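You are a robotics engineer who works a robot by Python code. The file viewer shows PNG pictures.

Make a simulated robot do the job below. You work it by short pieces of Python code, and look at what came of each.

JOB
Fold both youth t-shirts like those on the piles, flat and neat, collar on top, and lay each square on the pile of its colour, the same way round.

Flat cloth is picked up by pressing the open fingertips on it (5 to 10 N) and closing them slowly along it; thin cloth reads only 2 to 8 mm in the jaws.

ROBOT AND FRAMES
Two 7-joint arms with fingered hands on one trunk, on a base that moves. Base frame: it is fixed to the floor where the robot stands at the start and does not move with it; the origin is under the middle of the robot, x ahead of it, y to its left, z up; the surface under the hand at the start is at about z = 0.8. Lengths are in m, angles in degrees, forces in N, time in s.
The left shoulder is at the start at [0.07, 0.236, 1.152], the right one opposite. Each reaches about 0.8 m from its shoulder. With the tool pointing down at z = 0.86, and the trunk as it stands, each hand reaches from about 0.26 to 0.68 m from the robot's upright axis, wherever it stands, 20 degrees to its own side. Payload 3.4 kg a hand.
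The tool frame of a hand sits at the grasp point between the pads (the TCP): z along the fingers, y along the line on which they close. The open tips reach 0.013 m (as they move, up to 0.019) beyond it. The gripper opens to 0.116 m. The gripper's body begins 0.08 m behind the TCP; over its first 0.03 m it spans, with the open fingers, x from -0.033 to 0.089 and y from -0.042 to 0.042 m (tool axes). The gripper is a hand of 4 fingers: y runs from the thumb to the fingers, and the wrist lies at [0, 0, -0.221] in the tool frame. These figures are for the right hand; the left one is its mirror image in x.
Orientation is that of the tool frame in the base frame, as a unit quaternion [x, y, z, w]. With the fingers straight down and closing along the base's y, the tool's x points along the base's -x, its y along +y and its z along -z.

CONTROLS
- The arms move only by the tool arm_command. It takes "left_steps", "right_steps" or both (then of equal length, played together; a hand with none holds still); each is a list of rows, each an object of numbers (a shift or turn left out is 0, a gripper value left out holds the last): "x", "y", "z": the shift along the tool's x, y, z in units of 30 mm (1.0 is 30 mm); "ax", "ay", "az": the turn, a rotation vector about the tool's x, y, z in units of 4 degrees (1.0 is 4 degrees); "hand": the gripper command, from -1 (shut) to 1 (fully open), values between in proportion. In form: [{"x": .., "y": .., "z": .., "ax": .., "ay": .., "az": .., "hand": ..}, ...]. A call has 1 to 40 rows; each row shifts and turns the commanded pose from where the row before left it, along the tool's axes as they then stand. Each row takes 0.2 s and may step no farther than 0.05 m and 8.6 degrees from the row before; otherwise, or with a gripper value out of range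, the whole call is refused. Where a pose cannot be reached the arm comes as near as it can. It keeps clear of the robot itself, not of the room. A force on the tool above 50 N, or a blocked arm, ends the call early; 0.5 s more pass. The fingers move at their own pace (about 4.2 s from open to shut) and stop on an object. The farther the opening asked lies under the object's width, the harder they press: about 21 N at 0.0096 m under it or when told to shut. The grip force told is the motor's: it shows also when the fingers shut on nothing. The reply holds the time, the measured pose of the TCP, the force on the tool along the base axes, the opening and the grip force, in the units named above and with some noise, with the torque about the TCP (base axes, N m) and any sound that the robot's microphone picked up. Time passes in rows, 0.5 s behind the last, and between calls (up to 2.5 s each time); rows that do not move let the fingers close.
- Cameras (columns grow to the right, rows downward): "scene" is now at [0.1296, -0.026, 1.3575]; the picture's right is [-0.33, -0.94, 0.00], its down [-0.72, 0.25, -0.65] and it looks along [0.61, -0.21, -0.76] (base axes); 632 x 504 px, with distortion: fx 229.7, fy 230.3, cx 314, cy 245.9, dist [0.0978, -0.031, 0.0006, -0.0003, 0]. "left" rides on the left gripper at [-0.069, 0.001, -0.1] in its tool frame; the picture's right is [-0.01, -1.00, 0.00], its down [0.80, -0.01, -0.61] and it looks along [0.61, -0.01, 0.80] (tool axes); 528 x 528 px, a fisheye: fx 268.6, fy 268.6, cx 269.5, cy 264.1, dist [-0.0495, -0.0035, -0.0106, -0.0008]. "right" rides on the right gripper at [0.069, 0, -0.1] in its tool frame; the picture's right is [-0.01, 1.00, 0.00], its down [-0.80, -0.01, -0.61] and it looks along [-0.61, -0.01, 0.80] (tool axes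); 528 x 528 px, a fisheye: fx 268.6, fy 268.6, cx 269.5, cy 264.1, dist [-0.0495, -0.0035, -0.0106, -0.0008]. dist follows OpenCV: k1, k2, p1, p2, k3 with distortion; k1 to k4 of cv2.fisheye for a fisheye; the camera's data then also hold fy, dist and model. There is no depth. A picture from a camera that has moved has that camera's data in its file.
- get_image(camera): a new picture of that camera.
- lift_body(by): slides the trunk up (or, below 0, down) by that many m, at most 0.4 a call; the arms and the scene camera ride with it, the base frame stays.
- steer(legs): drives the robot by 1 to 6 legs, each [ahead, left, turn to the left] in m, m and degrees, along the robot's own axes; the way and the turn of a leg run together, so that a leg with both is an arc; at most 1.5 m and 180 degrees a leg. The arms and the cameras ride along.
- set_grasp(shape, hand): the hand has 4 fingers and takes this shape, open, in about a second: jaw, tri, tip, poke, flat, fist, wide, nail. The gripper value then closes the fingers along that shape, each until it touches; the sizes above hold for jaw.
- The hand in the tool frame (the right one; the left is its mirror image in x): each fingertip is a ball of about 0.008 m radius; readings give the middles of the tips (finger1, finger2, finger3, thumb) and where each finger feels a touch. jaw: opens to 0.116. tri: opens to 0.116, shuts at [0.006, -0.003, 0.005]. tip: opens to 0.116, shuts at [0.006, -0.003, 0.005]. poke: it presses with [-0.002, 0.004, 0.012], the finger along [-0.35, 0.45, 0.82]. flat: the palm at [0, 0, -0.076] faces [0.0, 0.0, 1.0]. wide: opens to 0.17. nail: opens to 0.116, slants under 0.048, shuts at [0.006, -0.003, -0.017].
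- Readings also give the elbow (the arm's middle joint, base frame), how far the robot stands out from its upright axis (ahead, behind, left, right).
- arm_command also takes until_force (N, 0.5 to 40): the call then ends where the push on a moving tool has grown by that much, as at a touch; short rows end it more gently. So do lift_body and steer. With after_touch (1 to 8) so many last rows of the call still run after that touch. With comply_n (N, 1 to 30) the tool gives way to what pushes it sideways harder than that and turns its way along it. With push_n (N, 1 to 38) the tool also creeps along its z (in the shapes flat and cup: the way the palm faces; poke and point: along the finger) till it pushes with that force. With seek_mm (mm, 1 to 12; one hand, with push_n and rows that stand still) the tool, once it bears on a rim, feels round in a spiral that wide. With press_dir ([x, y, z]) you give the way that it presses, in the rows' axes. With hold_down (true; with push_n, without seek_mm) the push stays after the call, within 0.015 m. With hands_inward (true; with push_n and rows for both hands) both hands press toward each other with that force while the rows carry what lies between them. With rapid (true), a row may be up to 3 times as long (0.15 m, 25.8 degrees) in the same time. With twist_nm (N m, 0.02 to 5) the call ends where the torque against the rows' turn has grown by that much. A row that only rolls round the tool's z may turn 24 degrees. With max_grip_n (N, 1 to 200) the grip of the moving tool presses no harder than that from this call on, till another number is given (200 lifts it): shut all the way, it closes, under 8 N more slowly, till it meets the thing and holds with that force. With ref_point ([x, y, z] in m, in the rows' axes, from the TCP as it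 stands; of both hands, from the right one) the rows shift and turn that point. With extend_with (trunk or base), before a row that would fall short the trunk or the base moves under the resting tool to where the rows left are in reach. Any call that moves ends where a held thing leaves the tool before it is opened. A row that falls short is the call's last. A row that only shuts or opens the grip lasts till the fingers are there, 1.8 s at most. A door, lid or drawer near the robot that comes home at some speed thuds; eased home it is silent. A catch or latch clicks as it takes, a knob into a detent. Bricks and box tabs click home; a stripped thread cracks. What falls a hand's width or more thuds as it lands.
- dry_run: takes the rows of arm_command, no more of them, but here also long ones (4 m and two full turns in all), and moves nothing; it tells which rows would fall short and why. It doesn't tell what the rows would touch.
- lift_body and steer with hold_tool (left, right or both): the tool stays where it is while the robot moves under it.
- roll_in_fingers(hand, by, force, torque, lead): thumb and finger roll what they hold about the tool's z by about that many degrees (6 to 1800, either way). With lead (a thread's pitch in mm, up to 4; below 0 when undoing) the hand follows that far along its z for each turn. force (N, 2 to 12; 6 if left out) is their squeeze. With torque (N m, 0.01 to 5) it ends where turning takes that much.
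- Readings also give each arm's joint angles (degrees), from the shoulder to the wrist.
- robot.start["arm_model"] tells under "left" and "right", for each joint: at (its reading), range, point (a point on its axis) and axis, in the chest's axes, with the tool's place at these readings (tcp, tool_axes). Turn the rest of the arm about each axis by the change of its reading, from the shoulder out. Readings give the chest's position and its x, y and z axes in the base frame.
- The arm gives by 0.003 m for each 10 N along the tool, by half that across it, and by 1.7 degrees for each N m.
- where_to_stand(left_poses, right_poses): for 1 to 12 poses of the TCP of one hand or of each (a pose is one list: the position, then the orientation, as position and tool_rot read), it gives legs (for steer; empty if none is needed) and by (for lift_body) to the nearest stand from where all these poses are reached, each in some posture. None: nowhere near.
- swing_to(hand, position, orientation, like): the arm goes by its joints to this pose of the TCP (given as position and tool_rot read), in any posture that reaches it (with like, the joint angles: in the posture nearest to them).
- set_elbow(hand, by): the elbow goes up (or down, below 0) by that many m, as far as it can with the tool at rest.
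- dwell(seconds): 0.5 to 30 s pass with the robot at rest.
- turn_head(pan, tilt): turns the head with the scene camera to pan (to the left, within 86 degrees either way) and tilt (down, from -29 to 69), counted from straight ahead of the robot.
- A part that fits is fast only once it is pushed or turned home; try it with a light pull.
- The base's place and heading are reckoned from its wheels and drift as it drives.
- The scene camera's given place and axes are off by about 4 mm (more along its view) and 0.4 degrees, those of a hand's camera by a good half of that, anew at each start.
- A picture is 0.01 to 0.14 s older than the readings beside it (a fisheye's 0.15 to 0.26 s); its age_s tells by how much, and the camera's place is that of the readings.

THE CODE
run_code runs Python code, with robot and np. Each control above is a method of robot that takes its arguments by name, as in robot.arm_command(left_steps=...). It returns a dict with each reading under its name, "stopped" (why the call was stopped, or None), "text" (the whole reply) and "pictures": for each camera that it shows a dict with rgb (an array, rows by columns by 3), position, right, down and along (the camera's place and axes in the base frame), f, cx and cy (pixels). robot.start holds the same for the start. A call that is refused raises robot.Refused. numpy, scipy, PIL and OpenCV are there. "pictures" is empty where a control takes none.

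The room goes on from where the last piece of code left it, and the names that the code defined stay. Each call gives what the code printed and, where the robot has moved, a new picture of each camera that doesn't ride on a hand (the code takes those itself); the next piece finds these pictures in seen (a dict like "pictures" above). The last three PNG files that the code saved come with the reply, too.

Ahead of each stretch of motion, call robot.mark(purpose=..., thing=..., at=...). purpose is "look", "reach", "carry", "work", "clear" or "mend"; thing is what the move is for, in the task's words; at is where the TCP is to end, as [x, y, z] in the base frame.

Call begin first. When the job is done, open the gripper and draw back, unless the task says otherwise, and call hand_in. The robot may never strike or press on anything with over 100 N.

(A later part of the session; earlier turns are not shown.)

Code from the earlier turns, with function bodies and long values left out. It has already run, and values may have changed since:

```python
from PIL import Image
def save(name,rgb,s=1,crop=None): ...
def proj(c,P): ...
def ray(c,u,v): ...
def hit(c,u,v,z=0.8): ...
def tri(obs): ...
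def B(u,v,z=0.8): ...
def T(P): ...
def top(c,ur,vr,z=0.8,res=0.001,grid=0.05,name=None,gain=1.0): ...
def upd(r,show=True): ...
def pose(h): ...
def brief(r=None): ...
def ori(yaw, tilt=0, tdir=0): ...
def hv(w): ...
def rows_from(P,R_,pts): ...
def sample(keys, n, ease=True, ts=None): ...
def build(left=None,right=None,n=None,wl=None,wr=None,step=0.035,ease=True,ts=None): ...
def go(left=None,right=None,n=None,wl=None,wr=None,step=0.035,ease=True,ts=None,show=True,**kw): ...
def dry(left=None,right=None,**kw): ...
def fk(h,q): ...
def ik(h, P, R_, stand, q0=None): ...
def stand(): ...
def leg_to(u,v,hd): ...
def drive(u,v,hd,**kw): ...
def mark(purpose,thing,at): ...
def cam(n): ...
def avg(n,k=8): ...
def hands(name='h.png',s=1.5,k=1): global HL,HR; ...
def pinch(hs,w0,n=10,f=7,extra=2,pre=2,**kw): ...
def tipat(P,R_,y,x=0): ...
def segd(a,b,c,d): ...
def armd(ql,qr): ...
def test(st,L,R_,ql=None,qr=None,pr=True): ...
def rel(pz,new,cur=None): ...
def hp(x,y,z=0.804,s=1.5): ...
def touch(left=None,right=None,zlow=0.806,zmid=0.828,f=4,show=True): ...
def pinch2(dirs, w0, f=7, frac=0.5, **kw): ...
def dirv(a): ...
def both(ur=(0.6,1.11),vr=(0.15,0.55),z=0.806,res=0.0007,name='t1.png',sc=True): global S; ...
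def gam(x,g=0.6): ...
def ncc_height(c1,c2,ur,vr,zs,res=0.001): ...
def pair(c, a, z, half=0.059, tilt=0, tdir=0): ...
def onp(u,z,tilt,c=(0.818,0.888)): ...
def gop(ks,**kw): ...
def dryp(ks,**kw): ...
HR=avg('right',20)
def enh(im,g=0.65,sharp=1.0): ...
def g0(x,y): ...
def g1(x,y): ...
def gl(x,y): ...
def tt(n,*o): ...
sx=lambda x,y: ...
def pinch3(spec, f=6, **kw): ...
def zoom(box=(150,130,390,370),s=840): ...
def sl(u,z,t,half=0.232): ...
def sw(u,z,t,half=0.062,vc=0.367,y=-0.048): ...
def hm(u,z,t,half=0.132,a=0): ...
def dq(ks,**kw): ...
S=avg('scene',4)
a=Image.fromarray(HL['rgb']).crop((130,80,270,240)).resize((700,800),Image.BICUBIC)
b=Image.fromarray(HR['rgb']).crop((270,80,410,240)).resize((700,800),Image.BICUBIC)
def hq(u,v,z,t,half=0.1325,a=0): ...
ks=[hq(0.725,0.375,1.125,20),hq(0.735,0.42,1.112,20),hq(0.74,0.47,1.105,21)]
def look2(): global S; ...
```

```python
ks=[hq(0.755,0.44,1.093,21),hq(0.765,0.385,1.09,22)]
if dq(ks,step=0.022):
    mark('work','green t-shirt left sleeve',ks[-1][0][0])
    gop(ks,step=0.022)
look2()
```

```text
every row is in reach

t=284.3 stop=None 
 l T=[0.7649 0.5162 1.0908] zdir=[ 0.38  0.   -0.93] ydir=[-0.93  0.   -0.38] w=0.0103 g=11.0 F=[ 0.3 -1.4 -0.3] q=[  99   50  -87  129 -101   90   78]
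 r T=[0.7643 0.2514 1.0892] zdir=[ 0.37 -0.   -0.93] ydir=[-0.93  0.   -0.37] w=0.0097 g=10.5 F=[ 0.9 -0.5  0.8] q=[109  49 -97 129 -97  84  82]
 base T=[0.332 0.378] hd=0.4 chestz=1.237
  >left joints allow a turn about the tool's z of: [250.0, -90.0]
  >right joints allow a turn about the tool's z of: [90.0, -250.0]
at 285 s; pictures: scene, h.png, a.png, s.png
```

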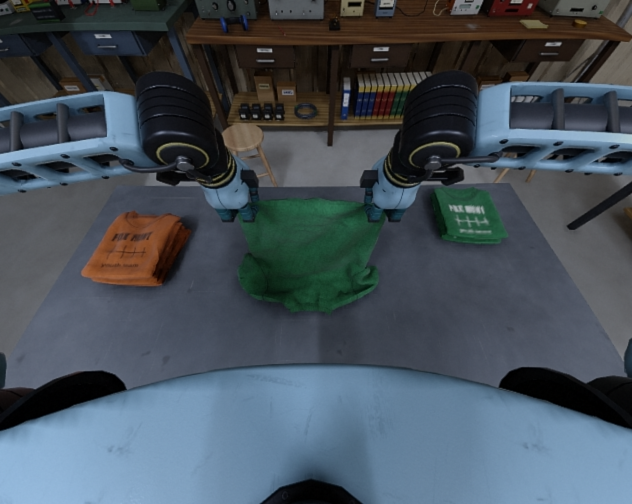

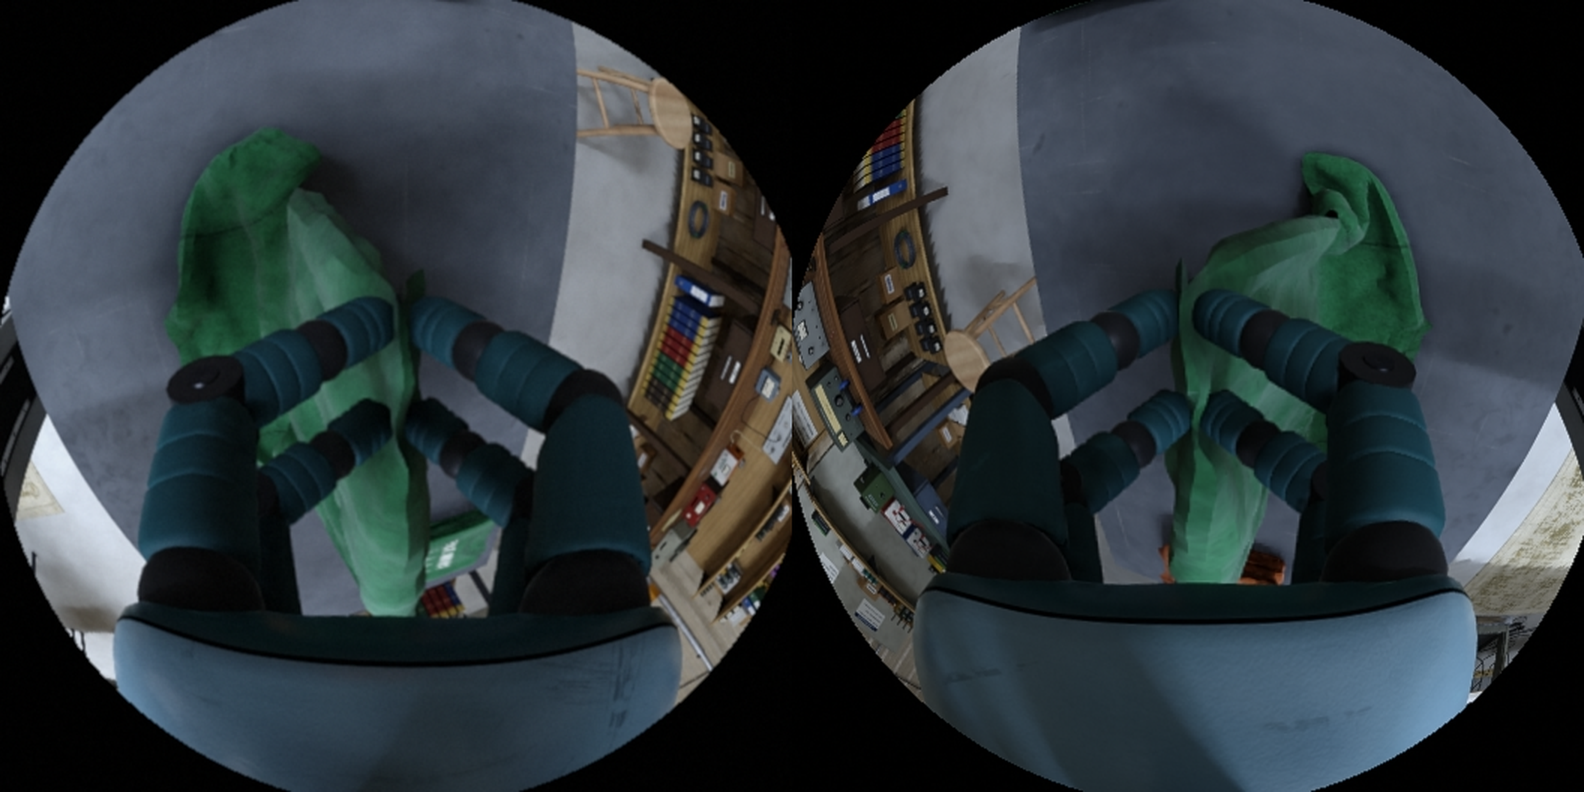

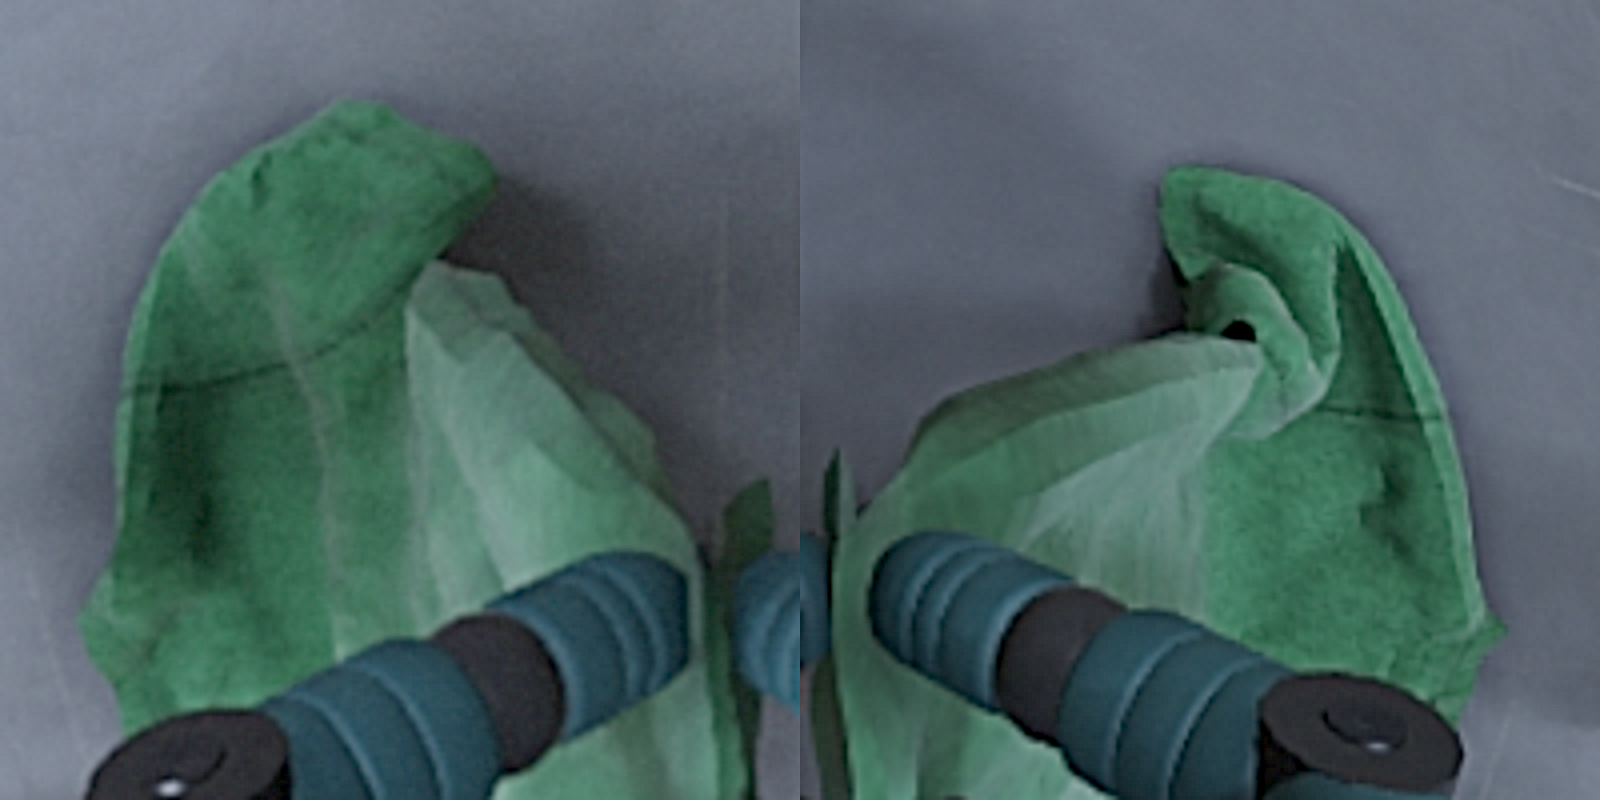

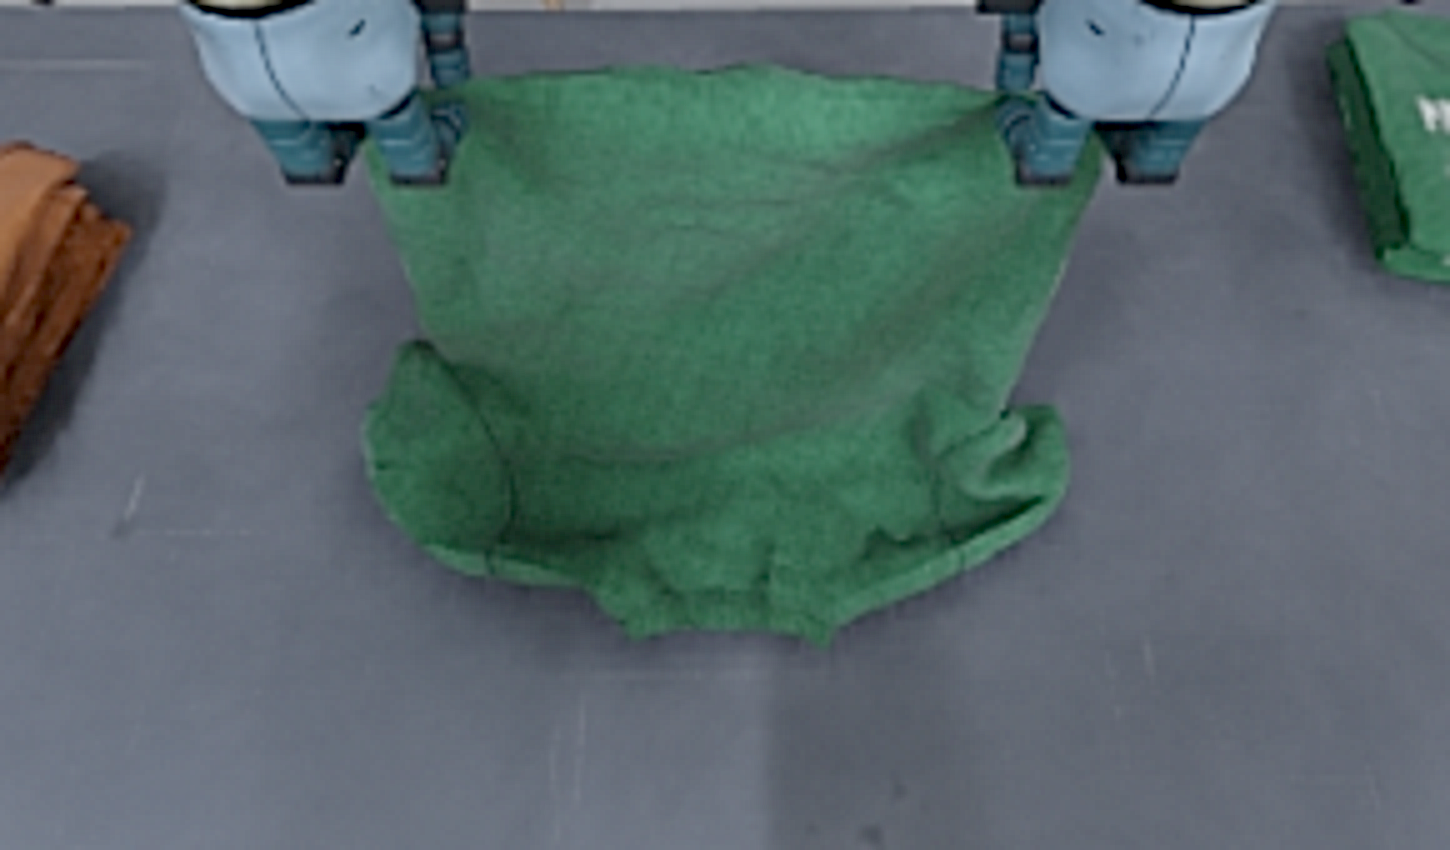

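```python
nk=[T(hit(S,165+p[0]/5,185+p[1]/5,0.807)) for p in[(638,635),(823,645)]];print(np.round(nk,3))
VC=float((nk[0][1]+nk[1][1])/2);print(VC)
ks=[hq(0.83,0.39,1.05,25),hq(0.89,VC,1.005,28),hq(0.94,VC,0.96,30)]
if dq(ks,step=0.025):
    mark('carry','green t-shirt',B(1.0,VC+0.132,0.835))
    gop(ks,step=0.025,show=False)
    upd(robot.lift_body(by=-0.08))
hands(k=2);S=avg('scene',4)
top(S,(0.55,1.12),(0.08,0.72),z=0.807,res=0.0006,name='t1.png');
```

```text
[[0.636 0.438 0.807]
 [0.631 0.338 0.807]]
0.3879028016151024
every row is in reach

t=289.0 stop=None 
 l T=[0.9408 0.5198 0.8803] zdir=[ 0.5  -0.   -0.87] ydir=[-0.87 -0.   -0.5 ] w=0.0100 g=10.7 F=[ 0.6 -2.1  0. ] q=[  85   36  -98   92 -122   64   65]
 r T=[0.9411 0.256  0.8809] zdir=[ 0.5   0.   -0.87] ydir=[-0.87 -0.   -0.5 ] w=0.0097 g=10.6 F=[ 1.3 -0.5  1. ] q=[  92   32 -107   91 -118   61   71]
 base T=[0.332 0.378] hd=0.4 chestz=1.158
at 289 s; pictures: scene, h.png, t1.png
```

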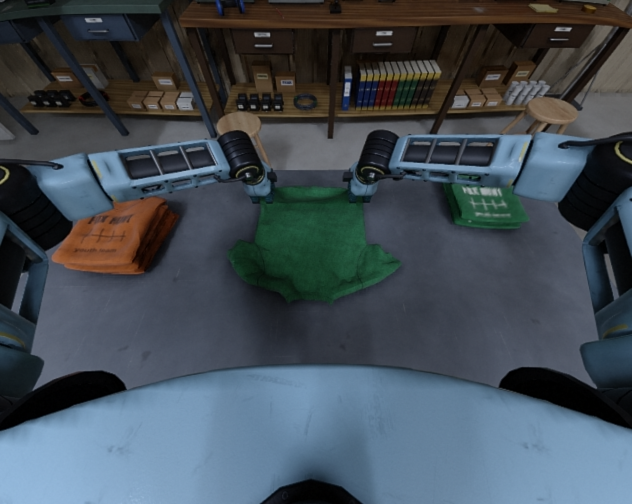

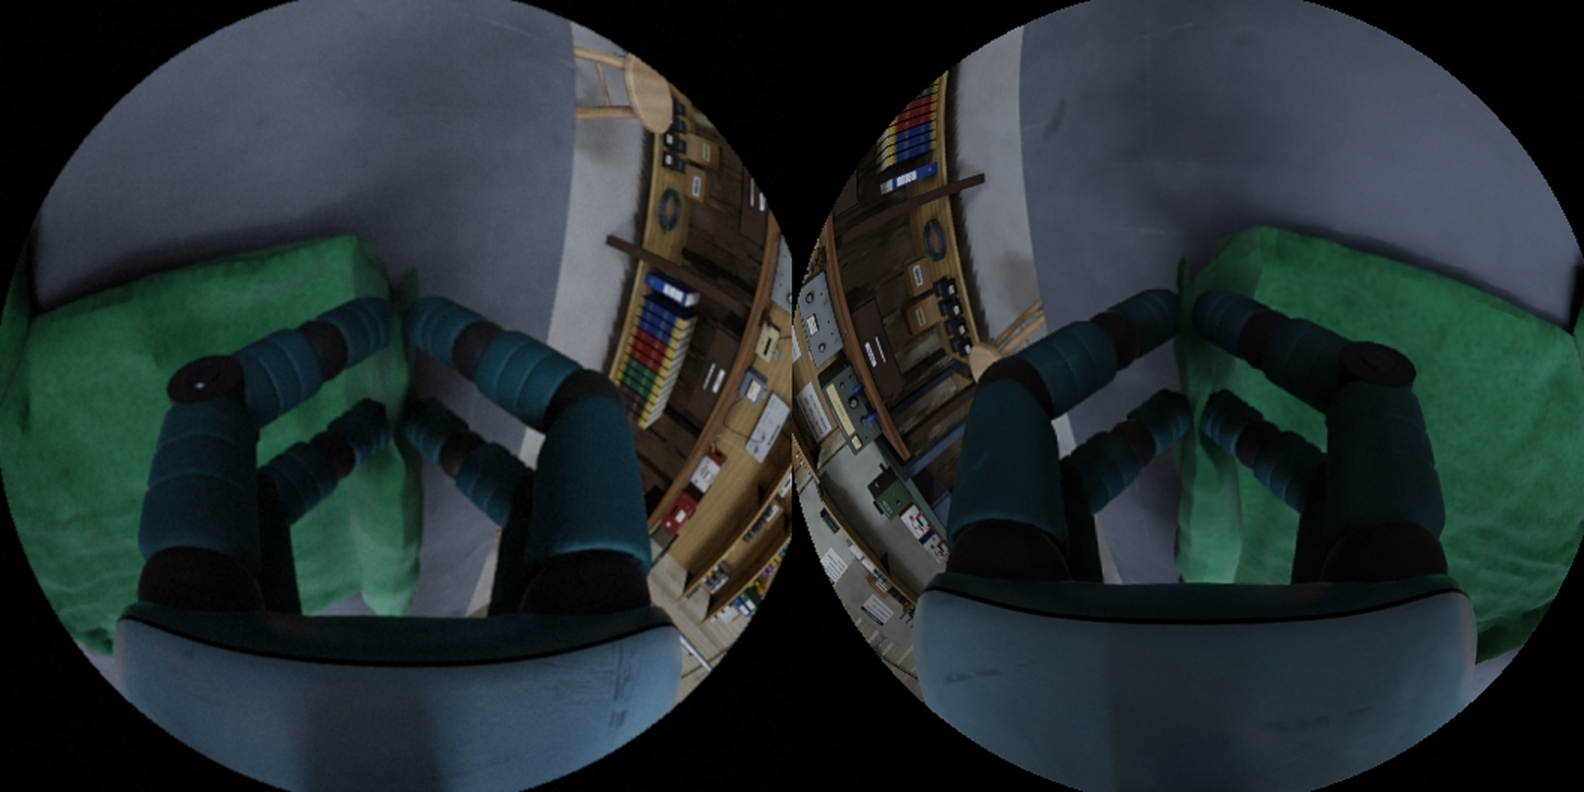

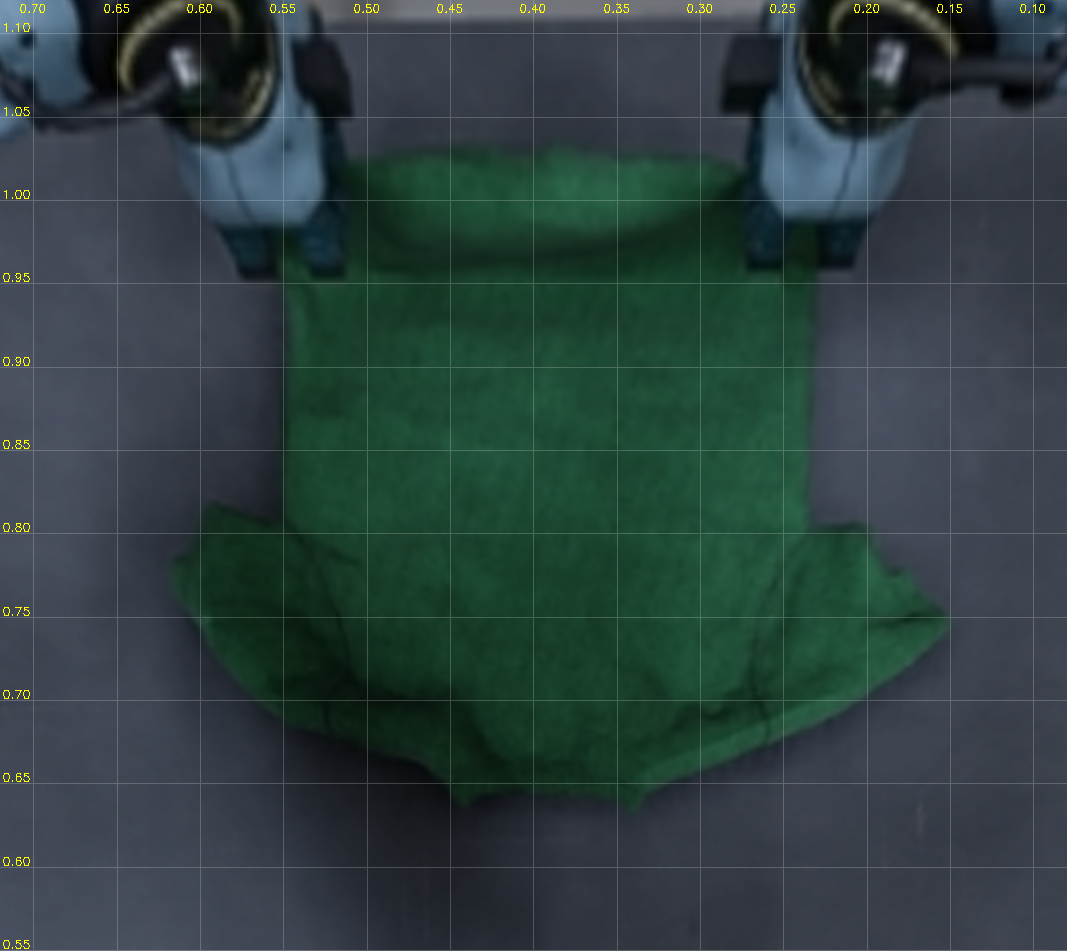

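```python
VC=0.389
ks=[hq(0.975,VC,0.86,32),hq(1.008,VC,0.836,34)]
if dq(ks,step=0.015):
    gop(ks,step=0.015,show=False)
    mark('clear','green t-shirt',ks[-1][0][0])
    gop([hq(1.018,VC,0.836,34)],n=5,wl=0.036,wr=0.036)
hands(k=3);zoom()
```

```text
every row is in reach

t=293.0 stop=None 
 l T=[1.0186 0.5213 0.836 ] zdir=[ 0.56 -0.01 -0.83] ydir=[-0.83 -0.   -0.56] w=0.0359 g=0.1 F=[ 0.4 -1.9 -0.1] q=[  78   24  -97   65 -123   52   56]
 r T=[1.0179 0.2567 0.8358] zdir=[ 0.56  0.   -0.83] ydir=[-0.83 -0.   -0.56] w=0.0354 g=0.0 F=[ 0.8 -0.   0.4] q=[  84   21 -107   65 -119   49   62]
 base T=[0.332 0.378] hd=0.4 chestz=1.158
  >left joints allow a turn about the tool's z of: [230.0, -140.0]
  >right joints allow a turn about the tool's z of: [120.0, -240.0]
at 293 s; pictures: scene, h.png, a.png
```

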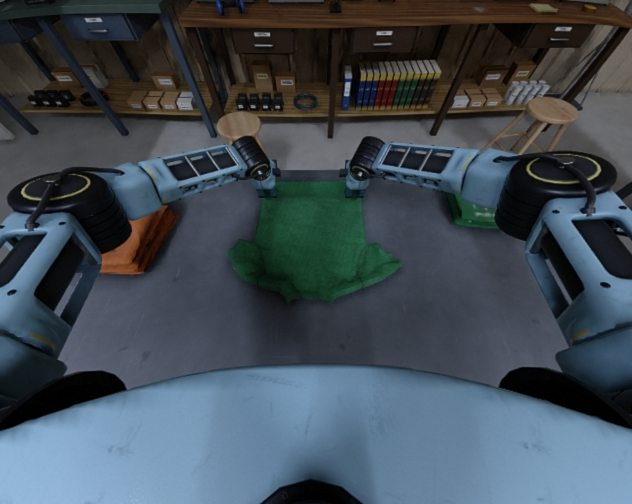

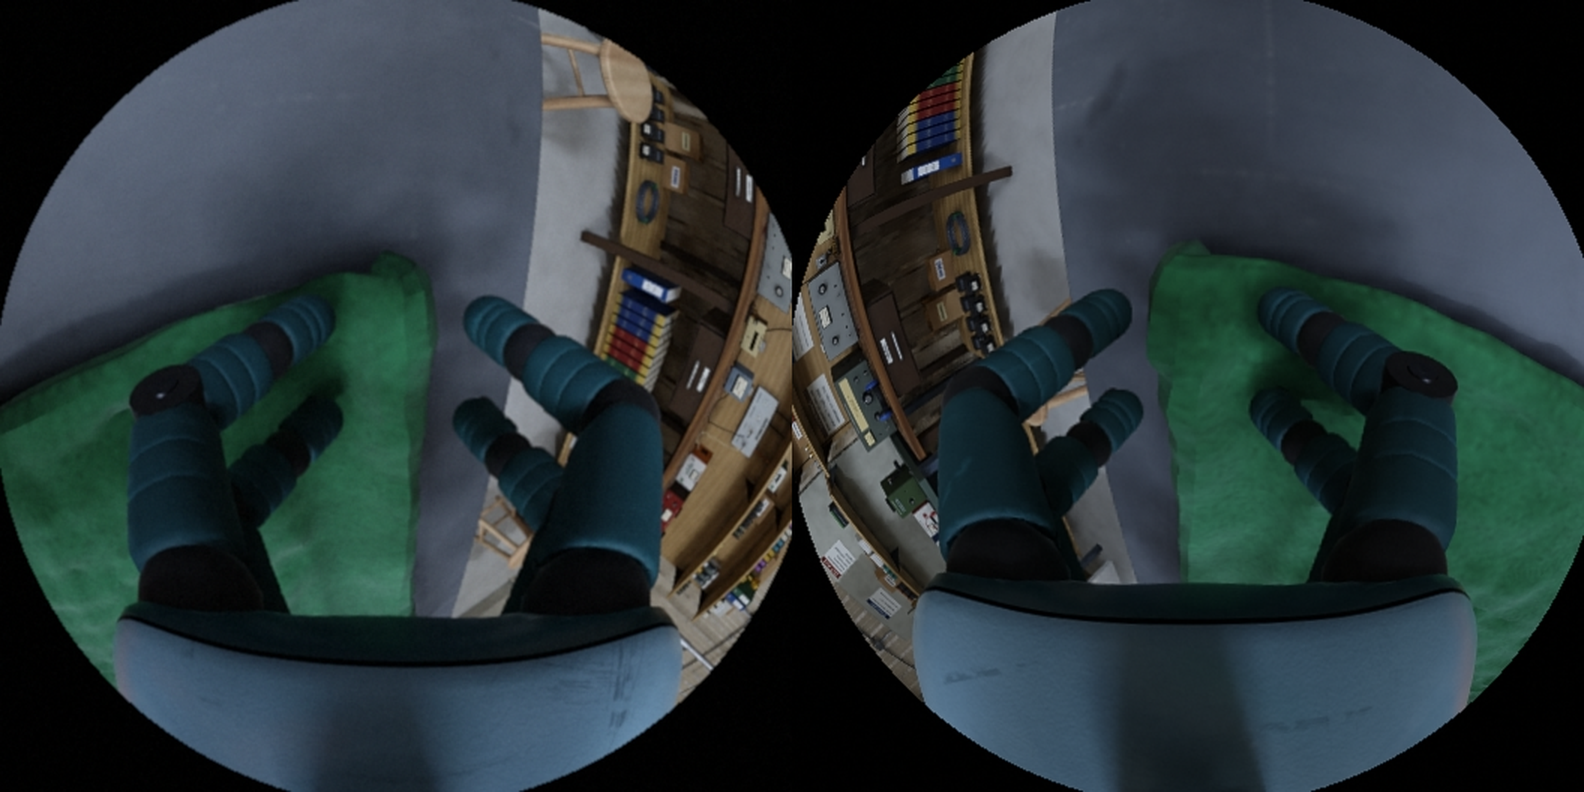

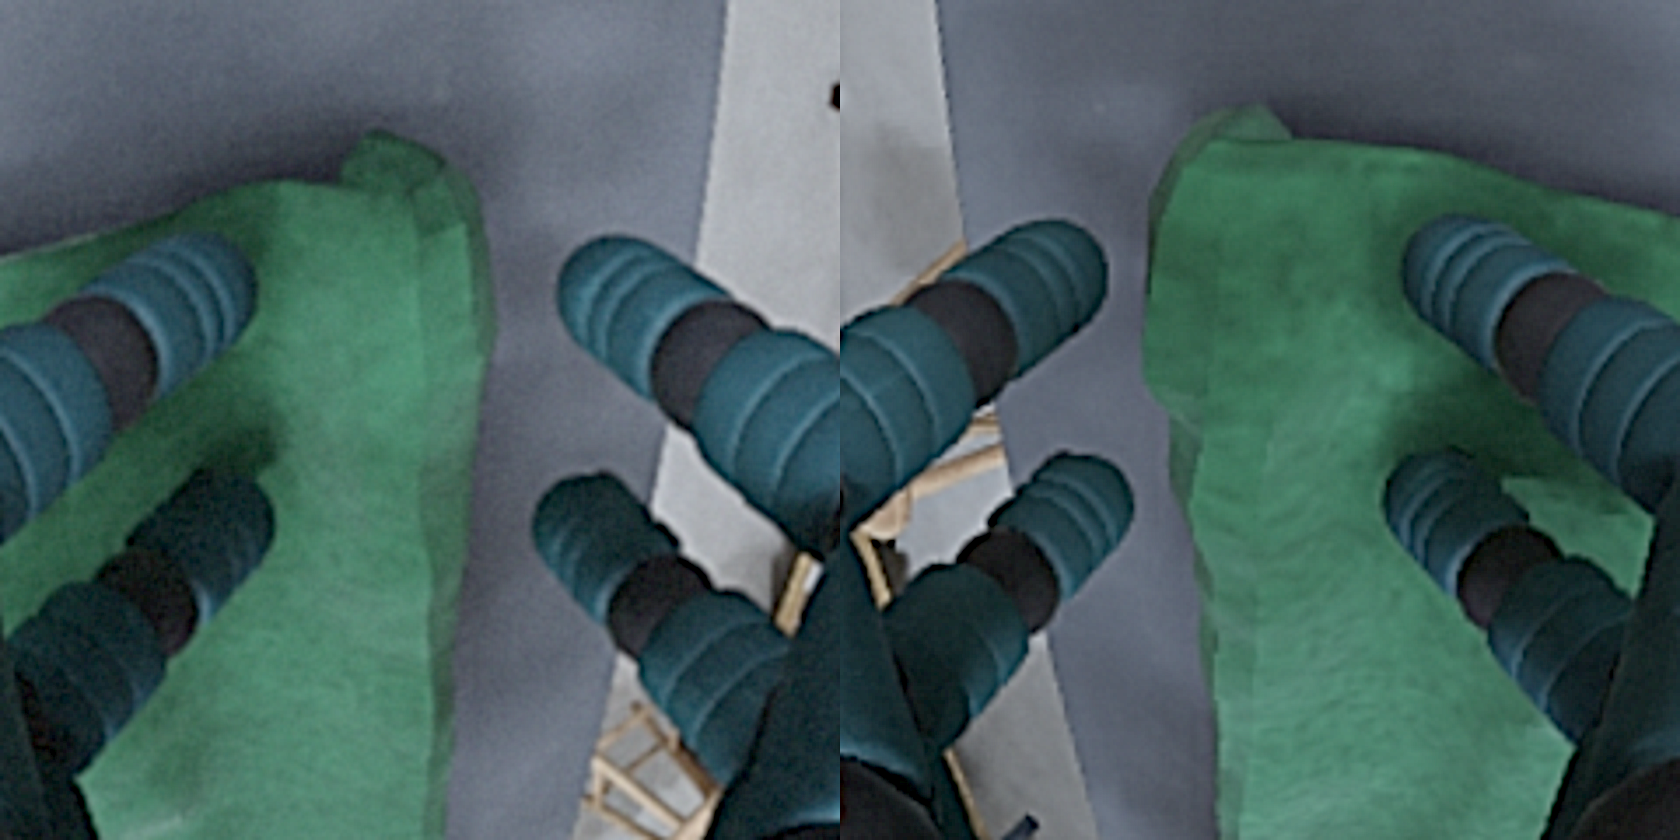

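```python
hands(k=8)
both((0.92,1.12),(0.19,0.59),z=0.812,res=0.0006)
S=avg('scene',8)
top(S,(0.6,1.12),(0.1,0.68),z=0.807,res=0.0006,name='t2.png');
for p in[(150+375/3.5,130+130/3.5),(150+345/3.5,130+160/3.5),(150+492/3.5,130+320/3.5),(150+455/3.5,130+640/3.5)]: print([T(hit(HL,*p,z)).round(3) for z in(0.803,0.815)])
for p in[(150+(1262-840)/3.5,130+105/3.5),(150+(1290-840)/3.5,130+135/3.5),(150+(1145-840)/3.5,130+320/3.5),(150+(1205-840)/3.5,130+640/3.5)]: print([T(hit(HR,*p,z)).round(3) for z in(0.803,0.815)])
```

```text
[array([1.033, 0.55 , 0.803]), array([1.026, 0.554, 0.815])]
[array([1.028, 0.546, 0.803]), array([1.021, 0.551, 0.815])]
[array([1.057, 0.51 , 0.803]), array([1.047, 0.519, 0.815])]
[array([1.052, 0.429, 0.803]), array([1.043, 0.446, 0.815])]
[array([1.04 , 0.225, 0.803]), array([1.032, 0.221, 0.815])]
[array([1.035, 0.229, 0.803]), array([1.027, 0.225, 0.815])]
[array([1.067, 0.27 , 0.803]), array([1.056, 0.262, 0.815])]
[array([1.057, 0.352, 0.803]), array([1.047, 0.335, 0.815])]
at 293 s; pictures: h.png, t2.png
```

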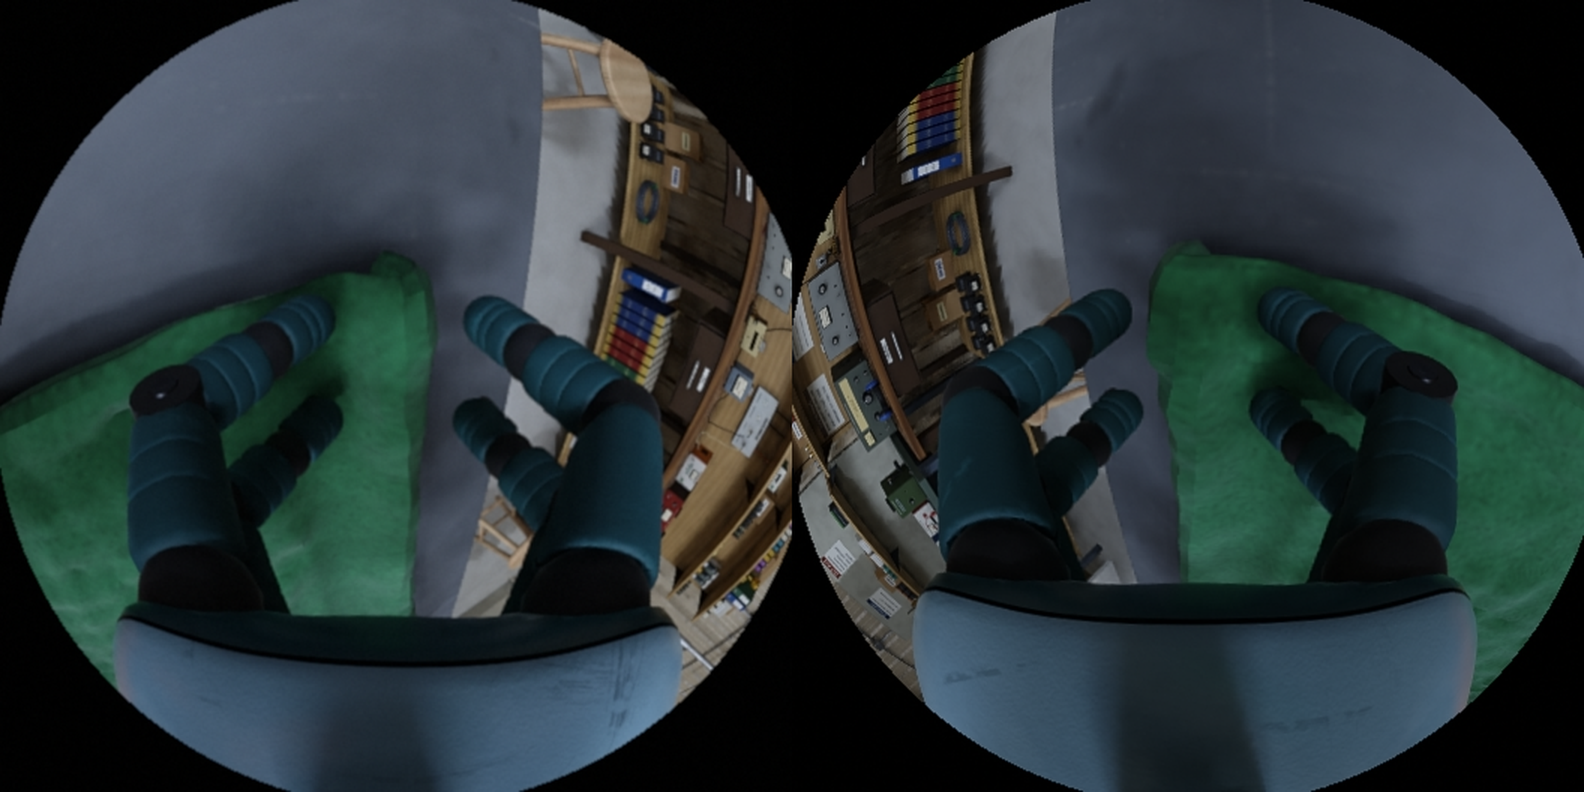

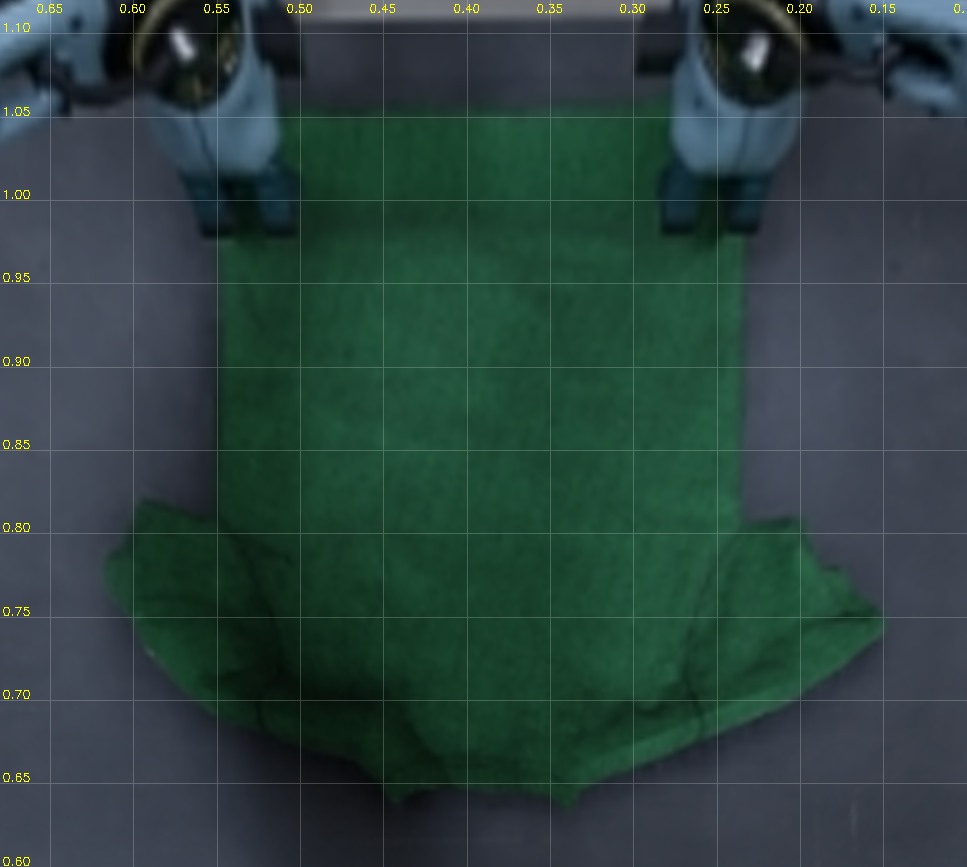

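```python
ks=[hq(1.01,VC,0.87,30),hq(0.88,VC,0.90,14),hq(0.725,VC,0.885,0,half=0.135)]
if dq(ks):
    mark('reach','green t-shirt shoulders',ks[-1][0][0])
    gop(ks)
hands(k=5)
both((0.6,0.9),(0.12,0.68),z=0.807,res=0.0008)
zoom((100,60,440,400))
```

```text
every row is in reach

t=296.3 stop=None 
 l T=[0.7244 0.5242 0.8859] zdir=[ 0.  0. -1.] ydir=[-1. -0. -0.] w=0.0359 g=0.1 F=[ 0.5 -0.4  0.2] q=[ 86  49 -95 121 -97  84  72]
 r T=[0.7249 0.2551 0.886 ] zdir=[-0.  0. -1.] ydir=[-1.  0.  0.] w=0.0354 g=0.1 F=[ 0.4 -1.4  0.5] q=[  94   44 -104  120  -92   79   76]
 base T=[0.332 0.378] hd=0.4 chestz=1.157
  >left joints allow a turn about the tool's z of: [240.0, -100.0]
  >right joints allow a turn about the tool's z of: [90.0, -240.0]
at 296 s; pictures: scene, h.png, a.png
```

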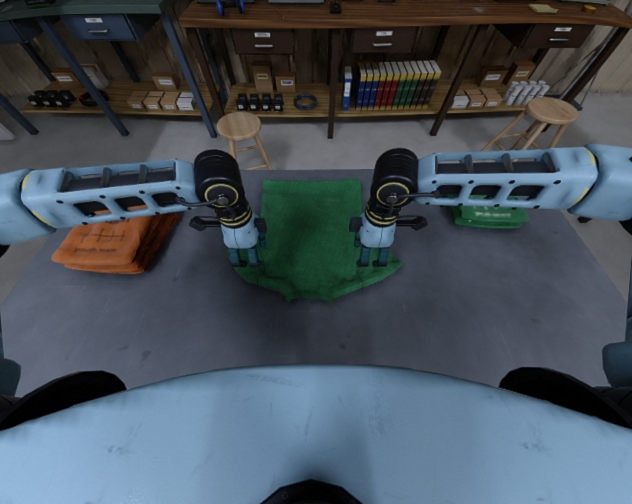

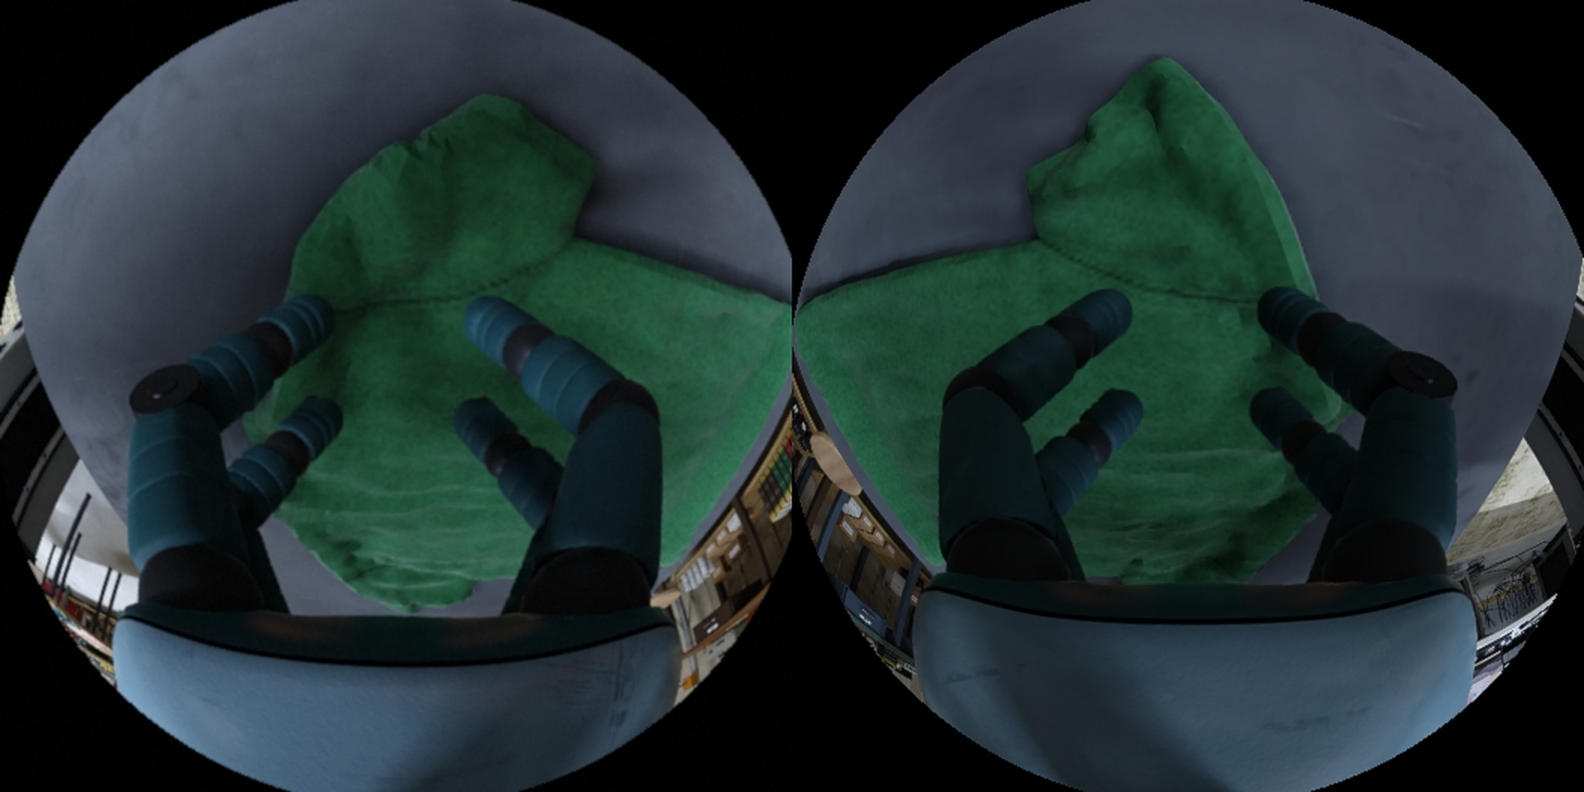

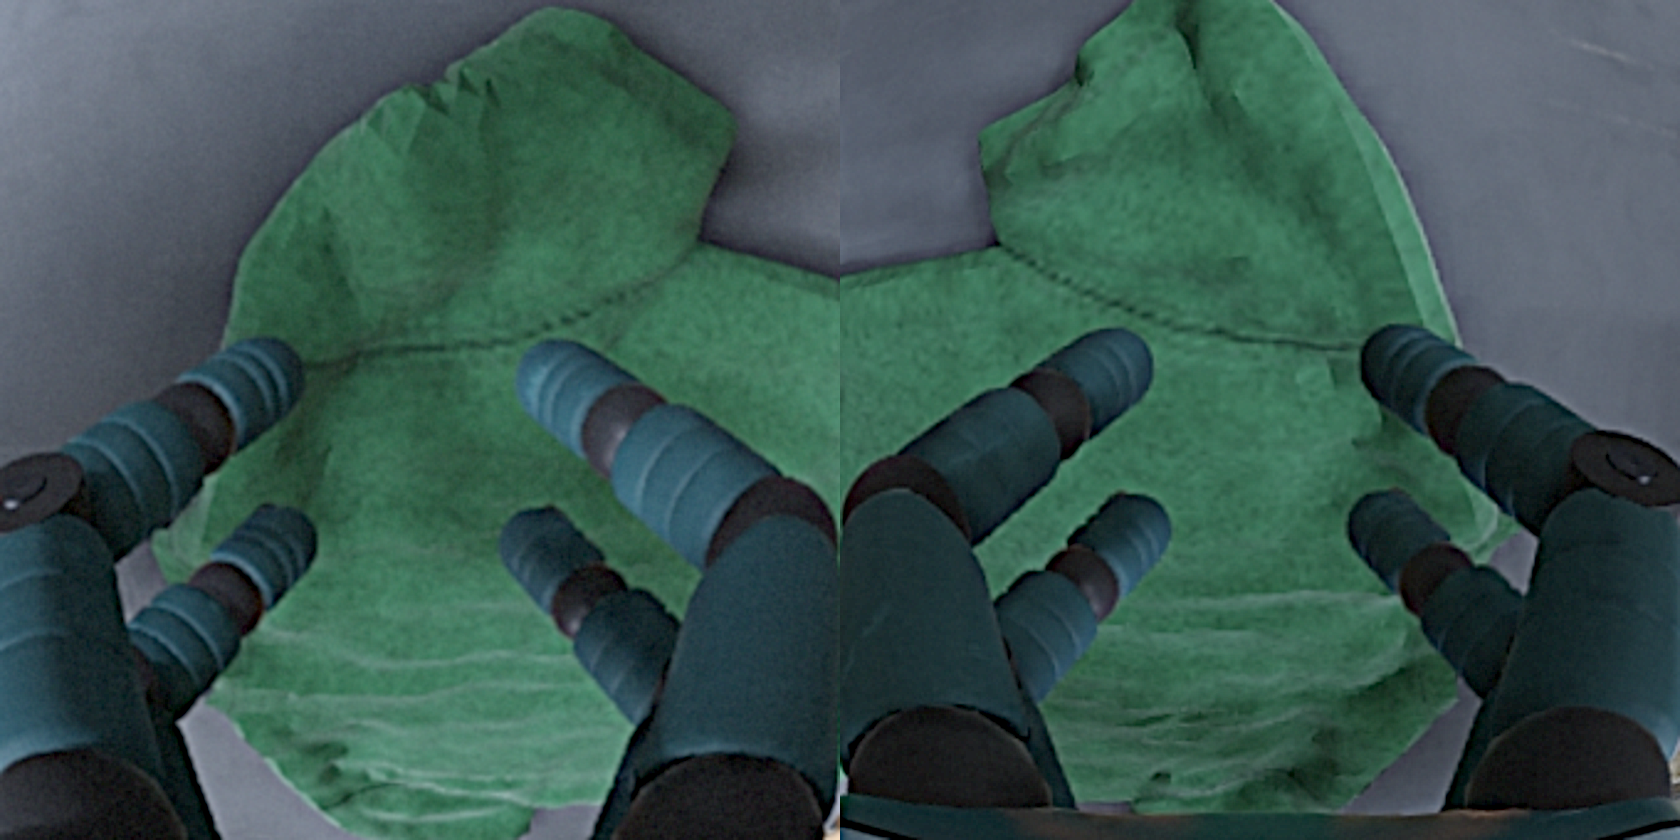

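```python
a,b=hq(0.725,VC,0.815,0,half=0.135)
mark('work','green t-shirt',hq(0.645,VC,0.816,0,half=0.135)[0][0])
touch(left=a,right=b,f=3,zmid=0.835)
zl=pose('left')[0][2];zr=pose('right')[0][2];z=min(zl,zr,0.8165)
gop([hq(0.645,VC,z,0,half=0.136)],step=0.013)
hands(k=2);S=avg('scene',6)
top(S,(0.52,1.12),(0.1,0.68),z=0.807,res=0.0006,name='t2.png');
```

```text
t=300.1 stop=stopped in row 11 (left hand): the force on the tool changed by as much as was asked; the commanded pose now lies on the row's line, as far along as the tool got 
 l T=[0.7251 0.524  0.8159] zdir=[ 0.  0. -1.] ydir=[-1.  0. -0.] w=0.0359 g=0.0 F=[-0.1 -0.3  0.9] q=[  78   46  -99  116 -106   78   72]
 r T=[0.7251 0.2543 0.8162] zdir=[-0.01  0.   -1.  ] ydir=[-1.    0.    0.01] w=0.0367 g=0.1 F=[ 1.  -1.6  0.8] q=[  87   42 -108  115 -101   72   76]
 base T=[0.332 0.378] hd=0.4 chestz=1.157
  >left joints allow a turn about the tool's z of: [240.0, -100.0]
  >right joints allow a turn about the tool's z of: [100.0, -250.0]
  >stopped in row 11 (left hand): the force on the tool changed by as much as was asked; the commanded pose now lies on the row's line, as far along as the tool got
t=303.2 stop=None 
 l T=[0.6446 0.5251 0.8159] zdir=[ 0.  0. -1.] ydir=[-1.  0.  0.] w=0.0267 g=0.3 F=[ 0.5 -0.5  1.2] q=[  75   52 -102  133 -113   80   83]
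 r T=[0.6445 0.2529 0.8154] zdir=[ 0.  0. -1.] ydir=[-1.  0. -0.] w=0.0365 g=0.0 F=[ 1.1 -1.9  3.5] q=[  85   47 -111  132 -110   74   90]
 base T=[0.332 0.378] hd=0.4 chestz=1.157
  >left joints allow a turn about the tool's z of: [260.0, -90.0]
  >right joints allow a turn about the tool's z of: [90.0, -270.0]
at 303 s; pictures: scene, h.png, t2.png
```

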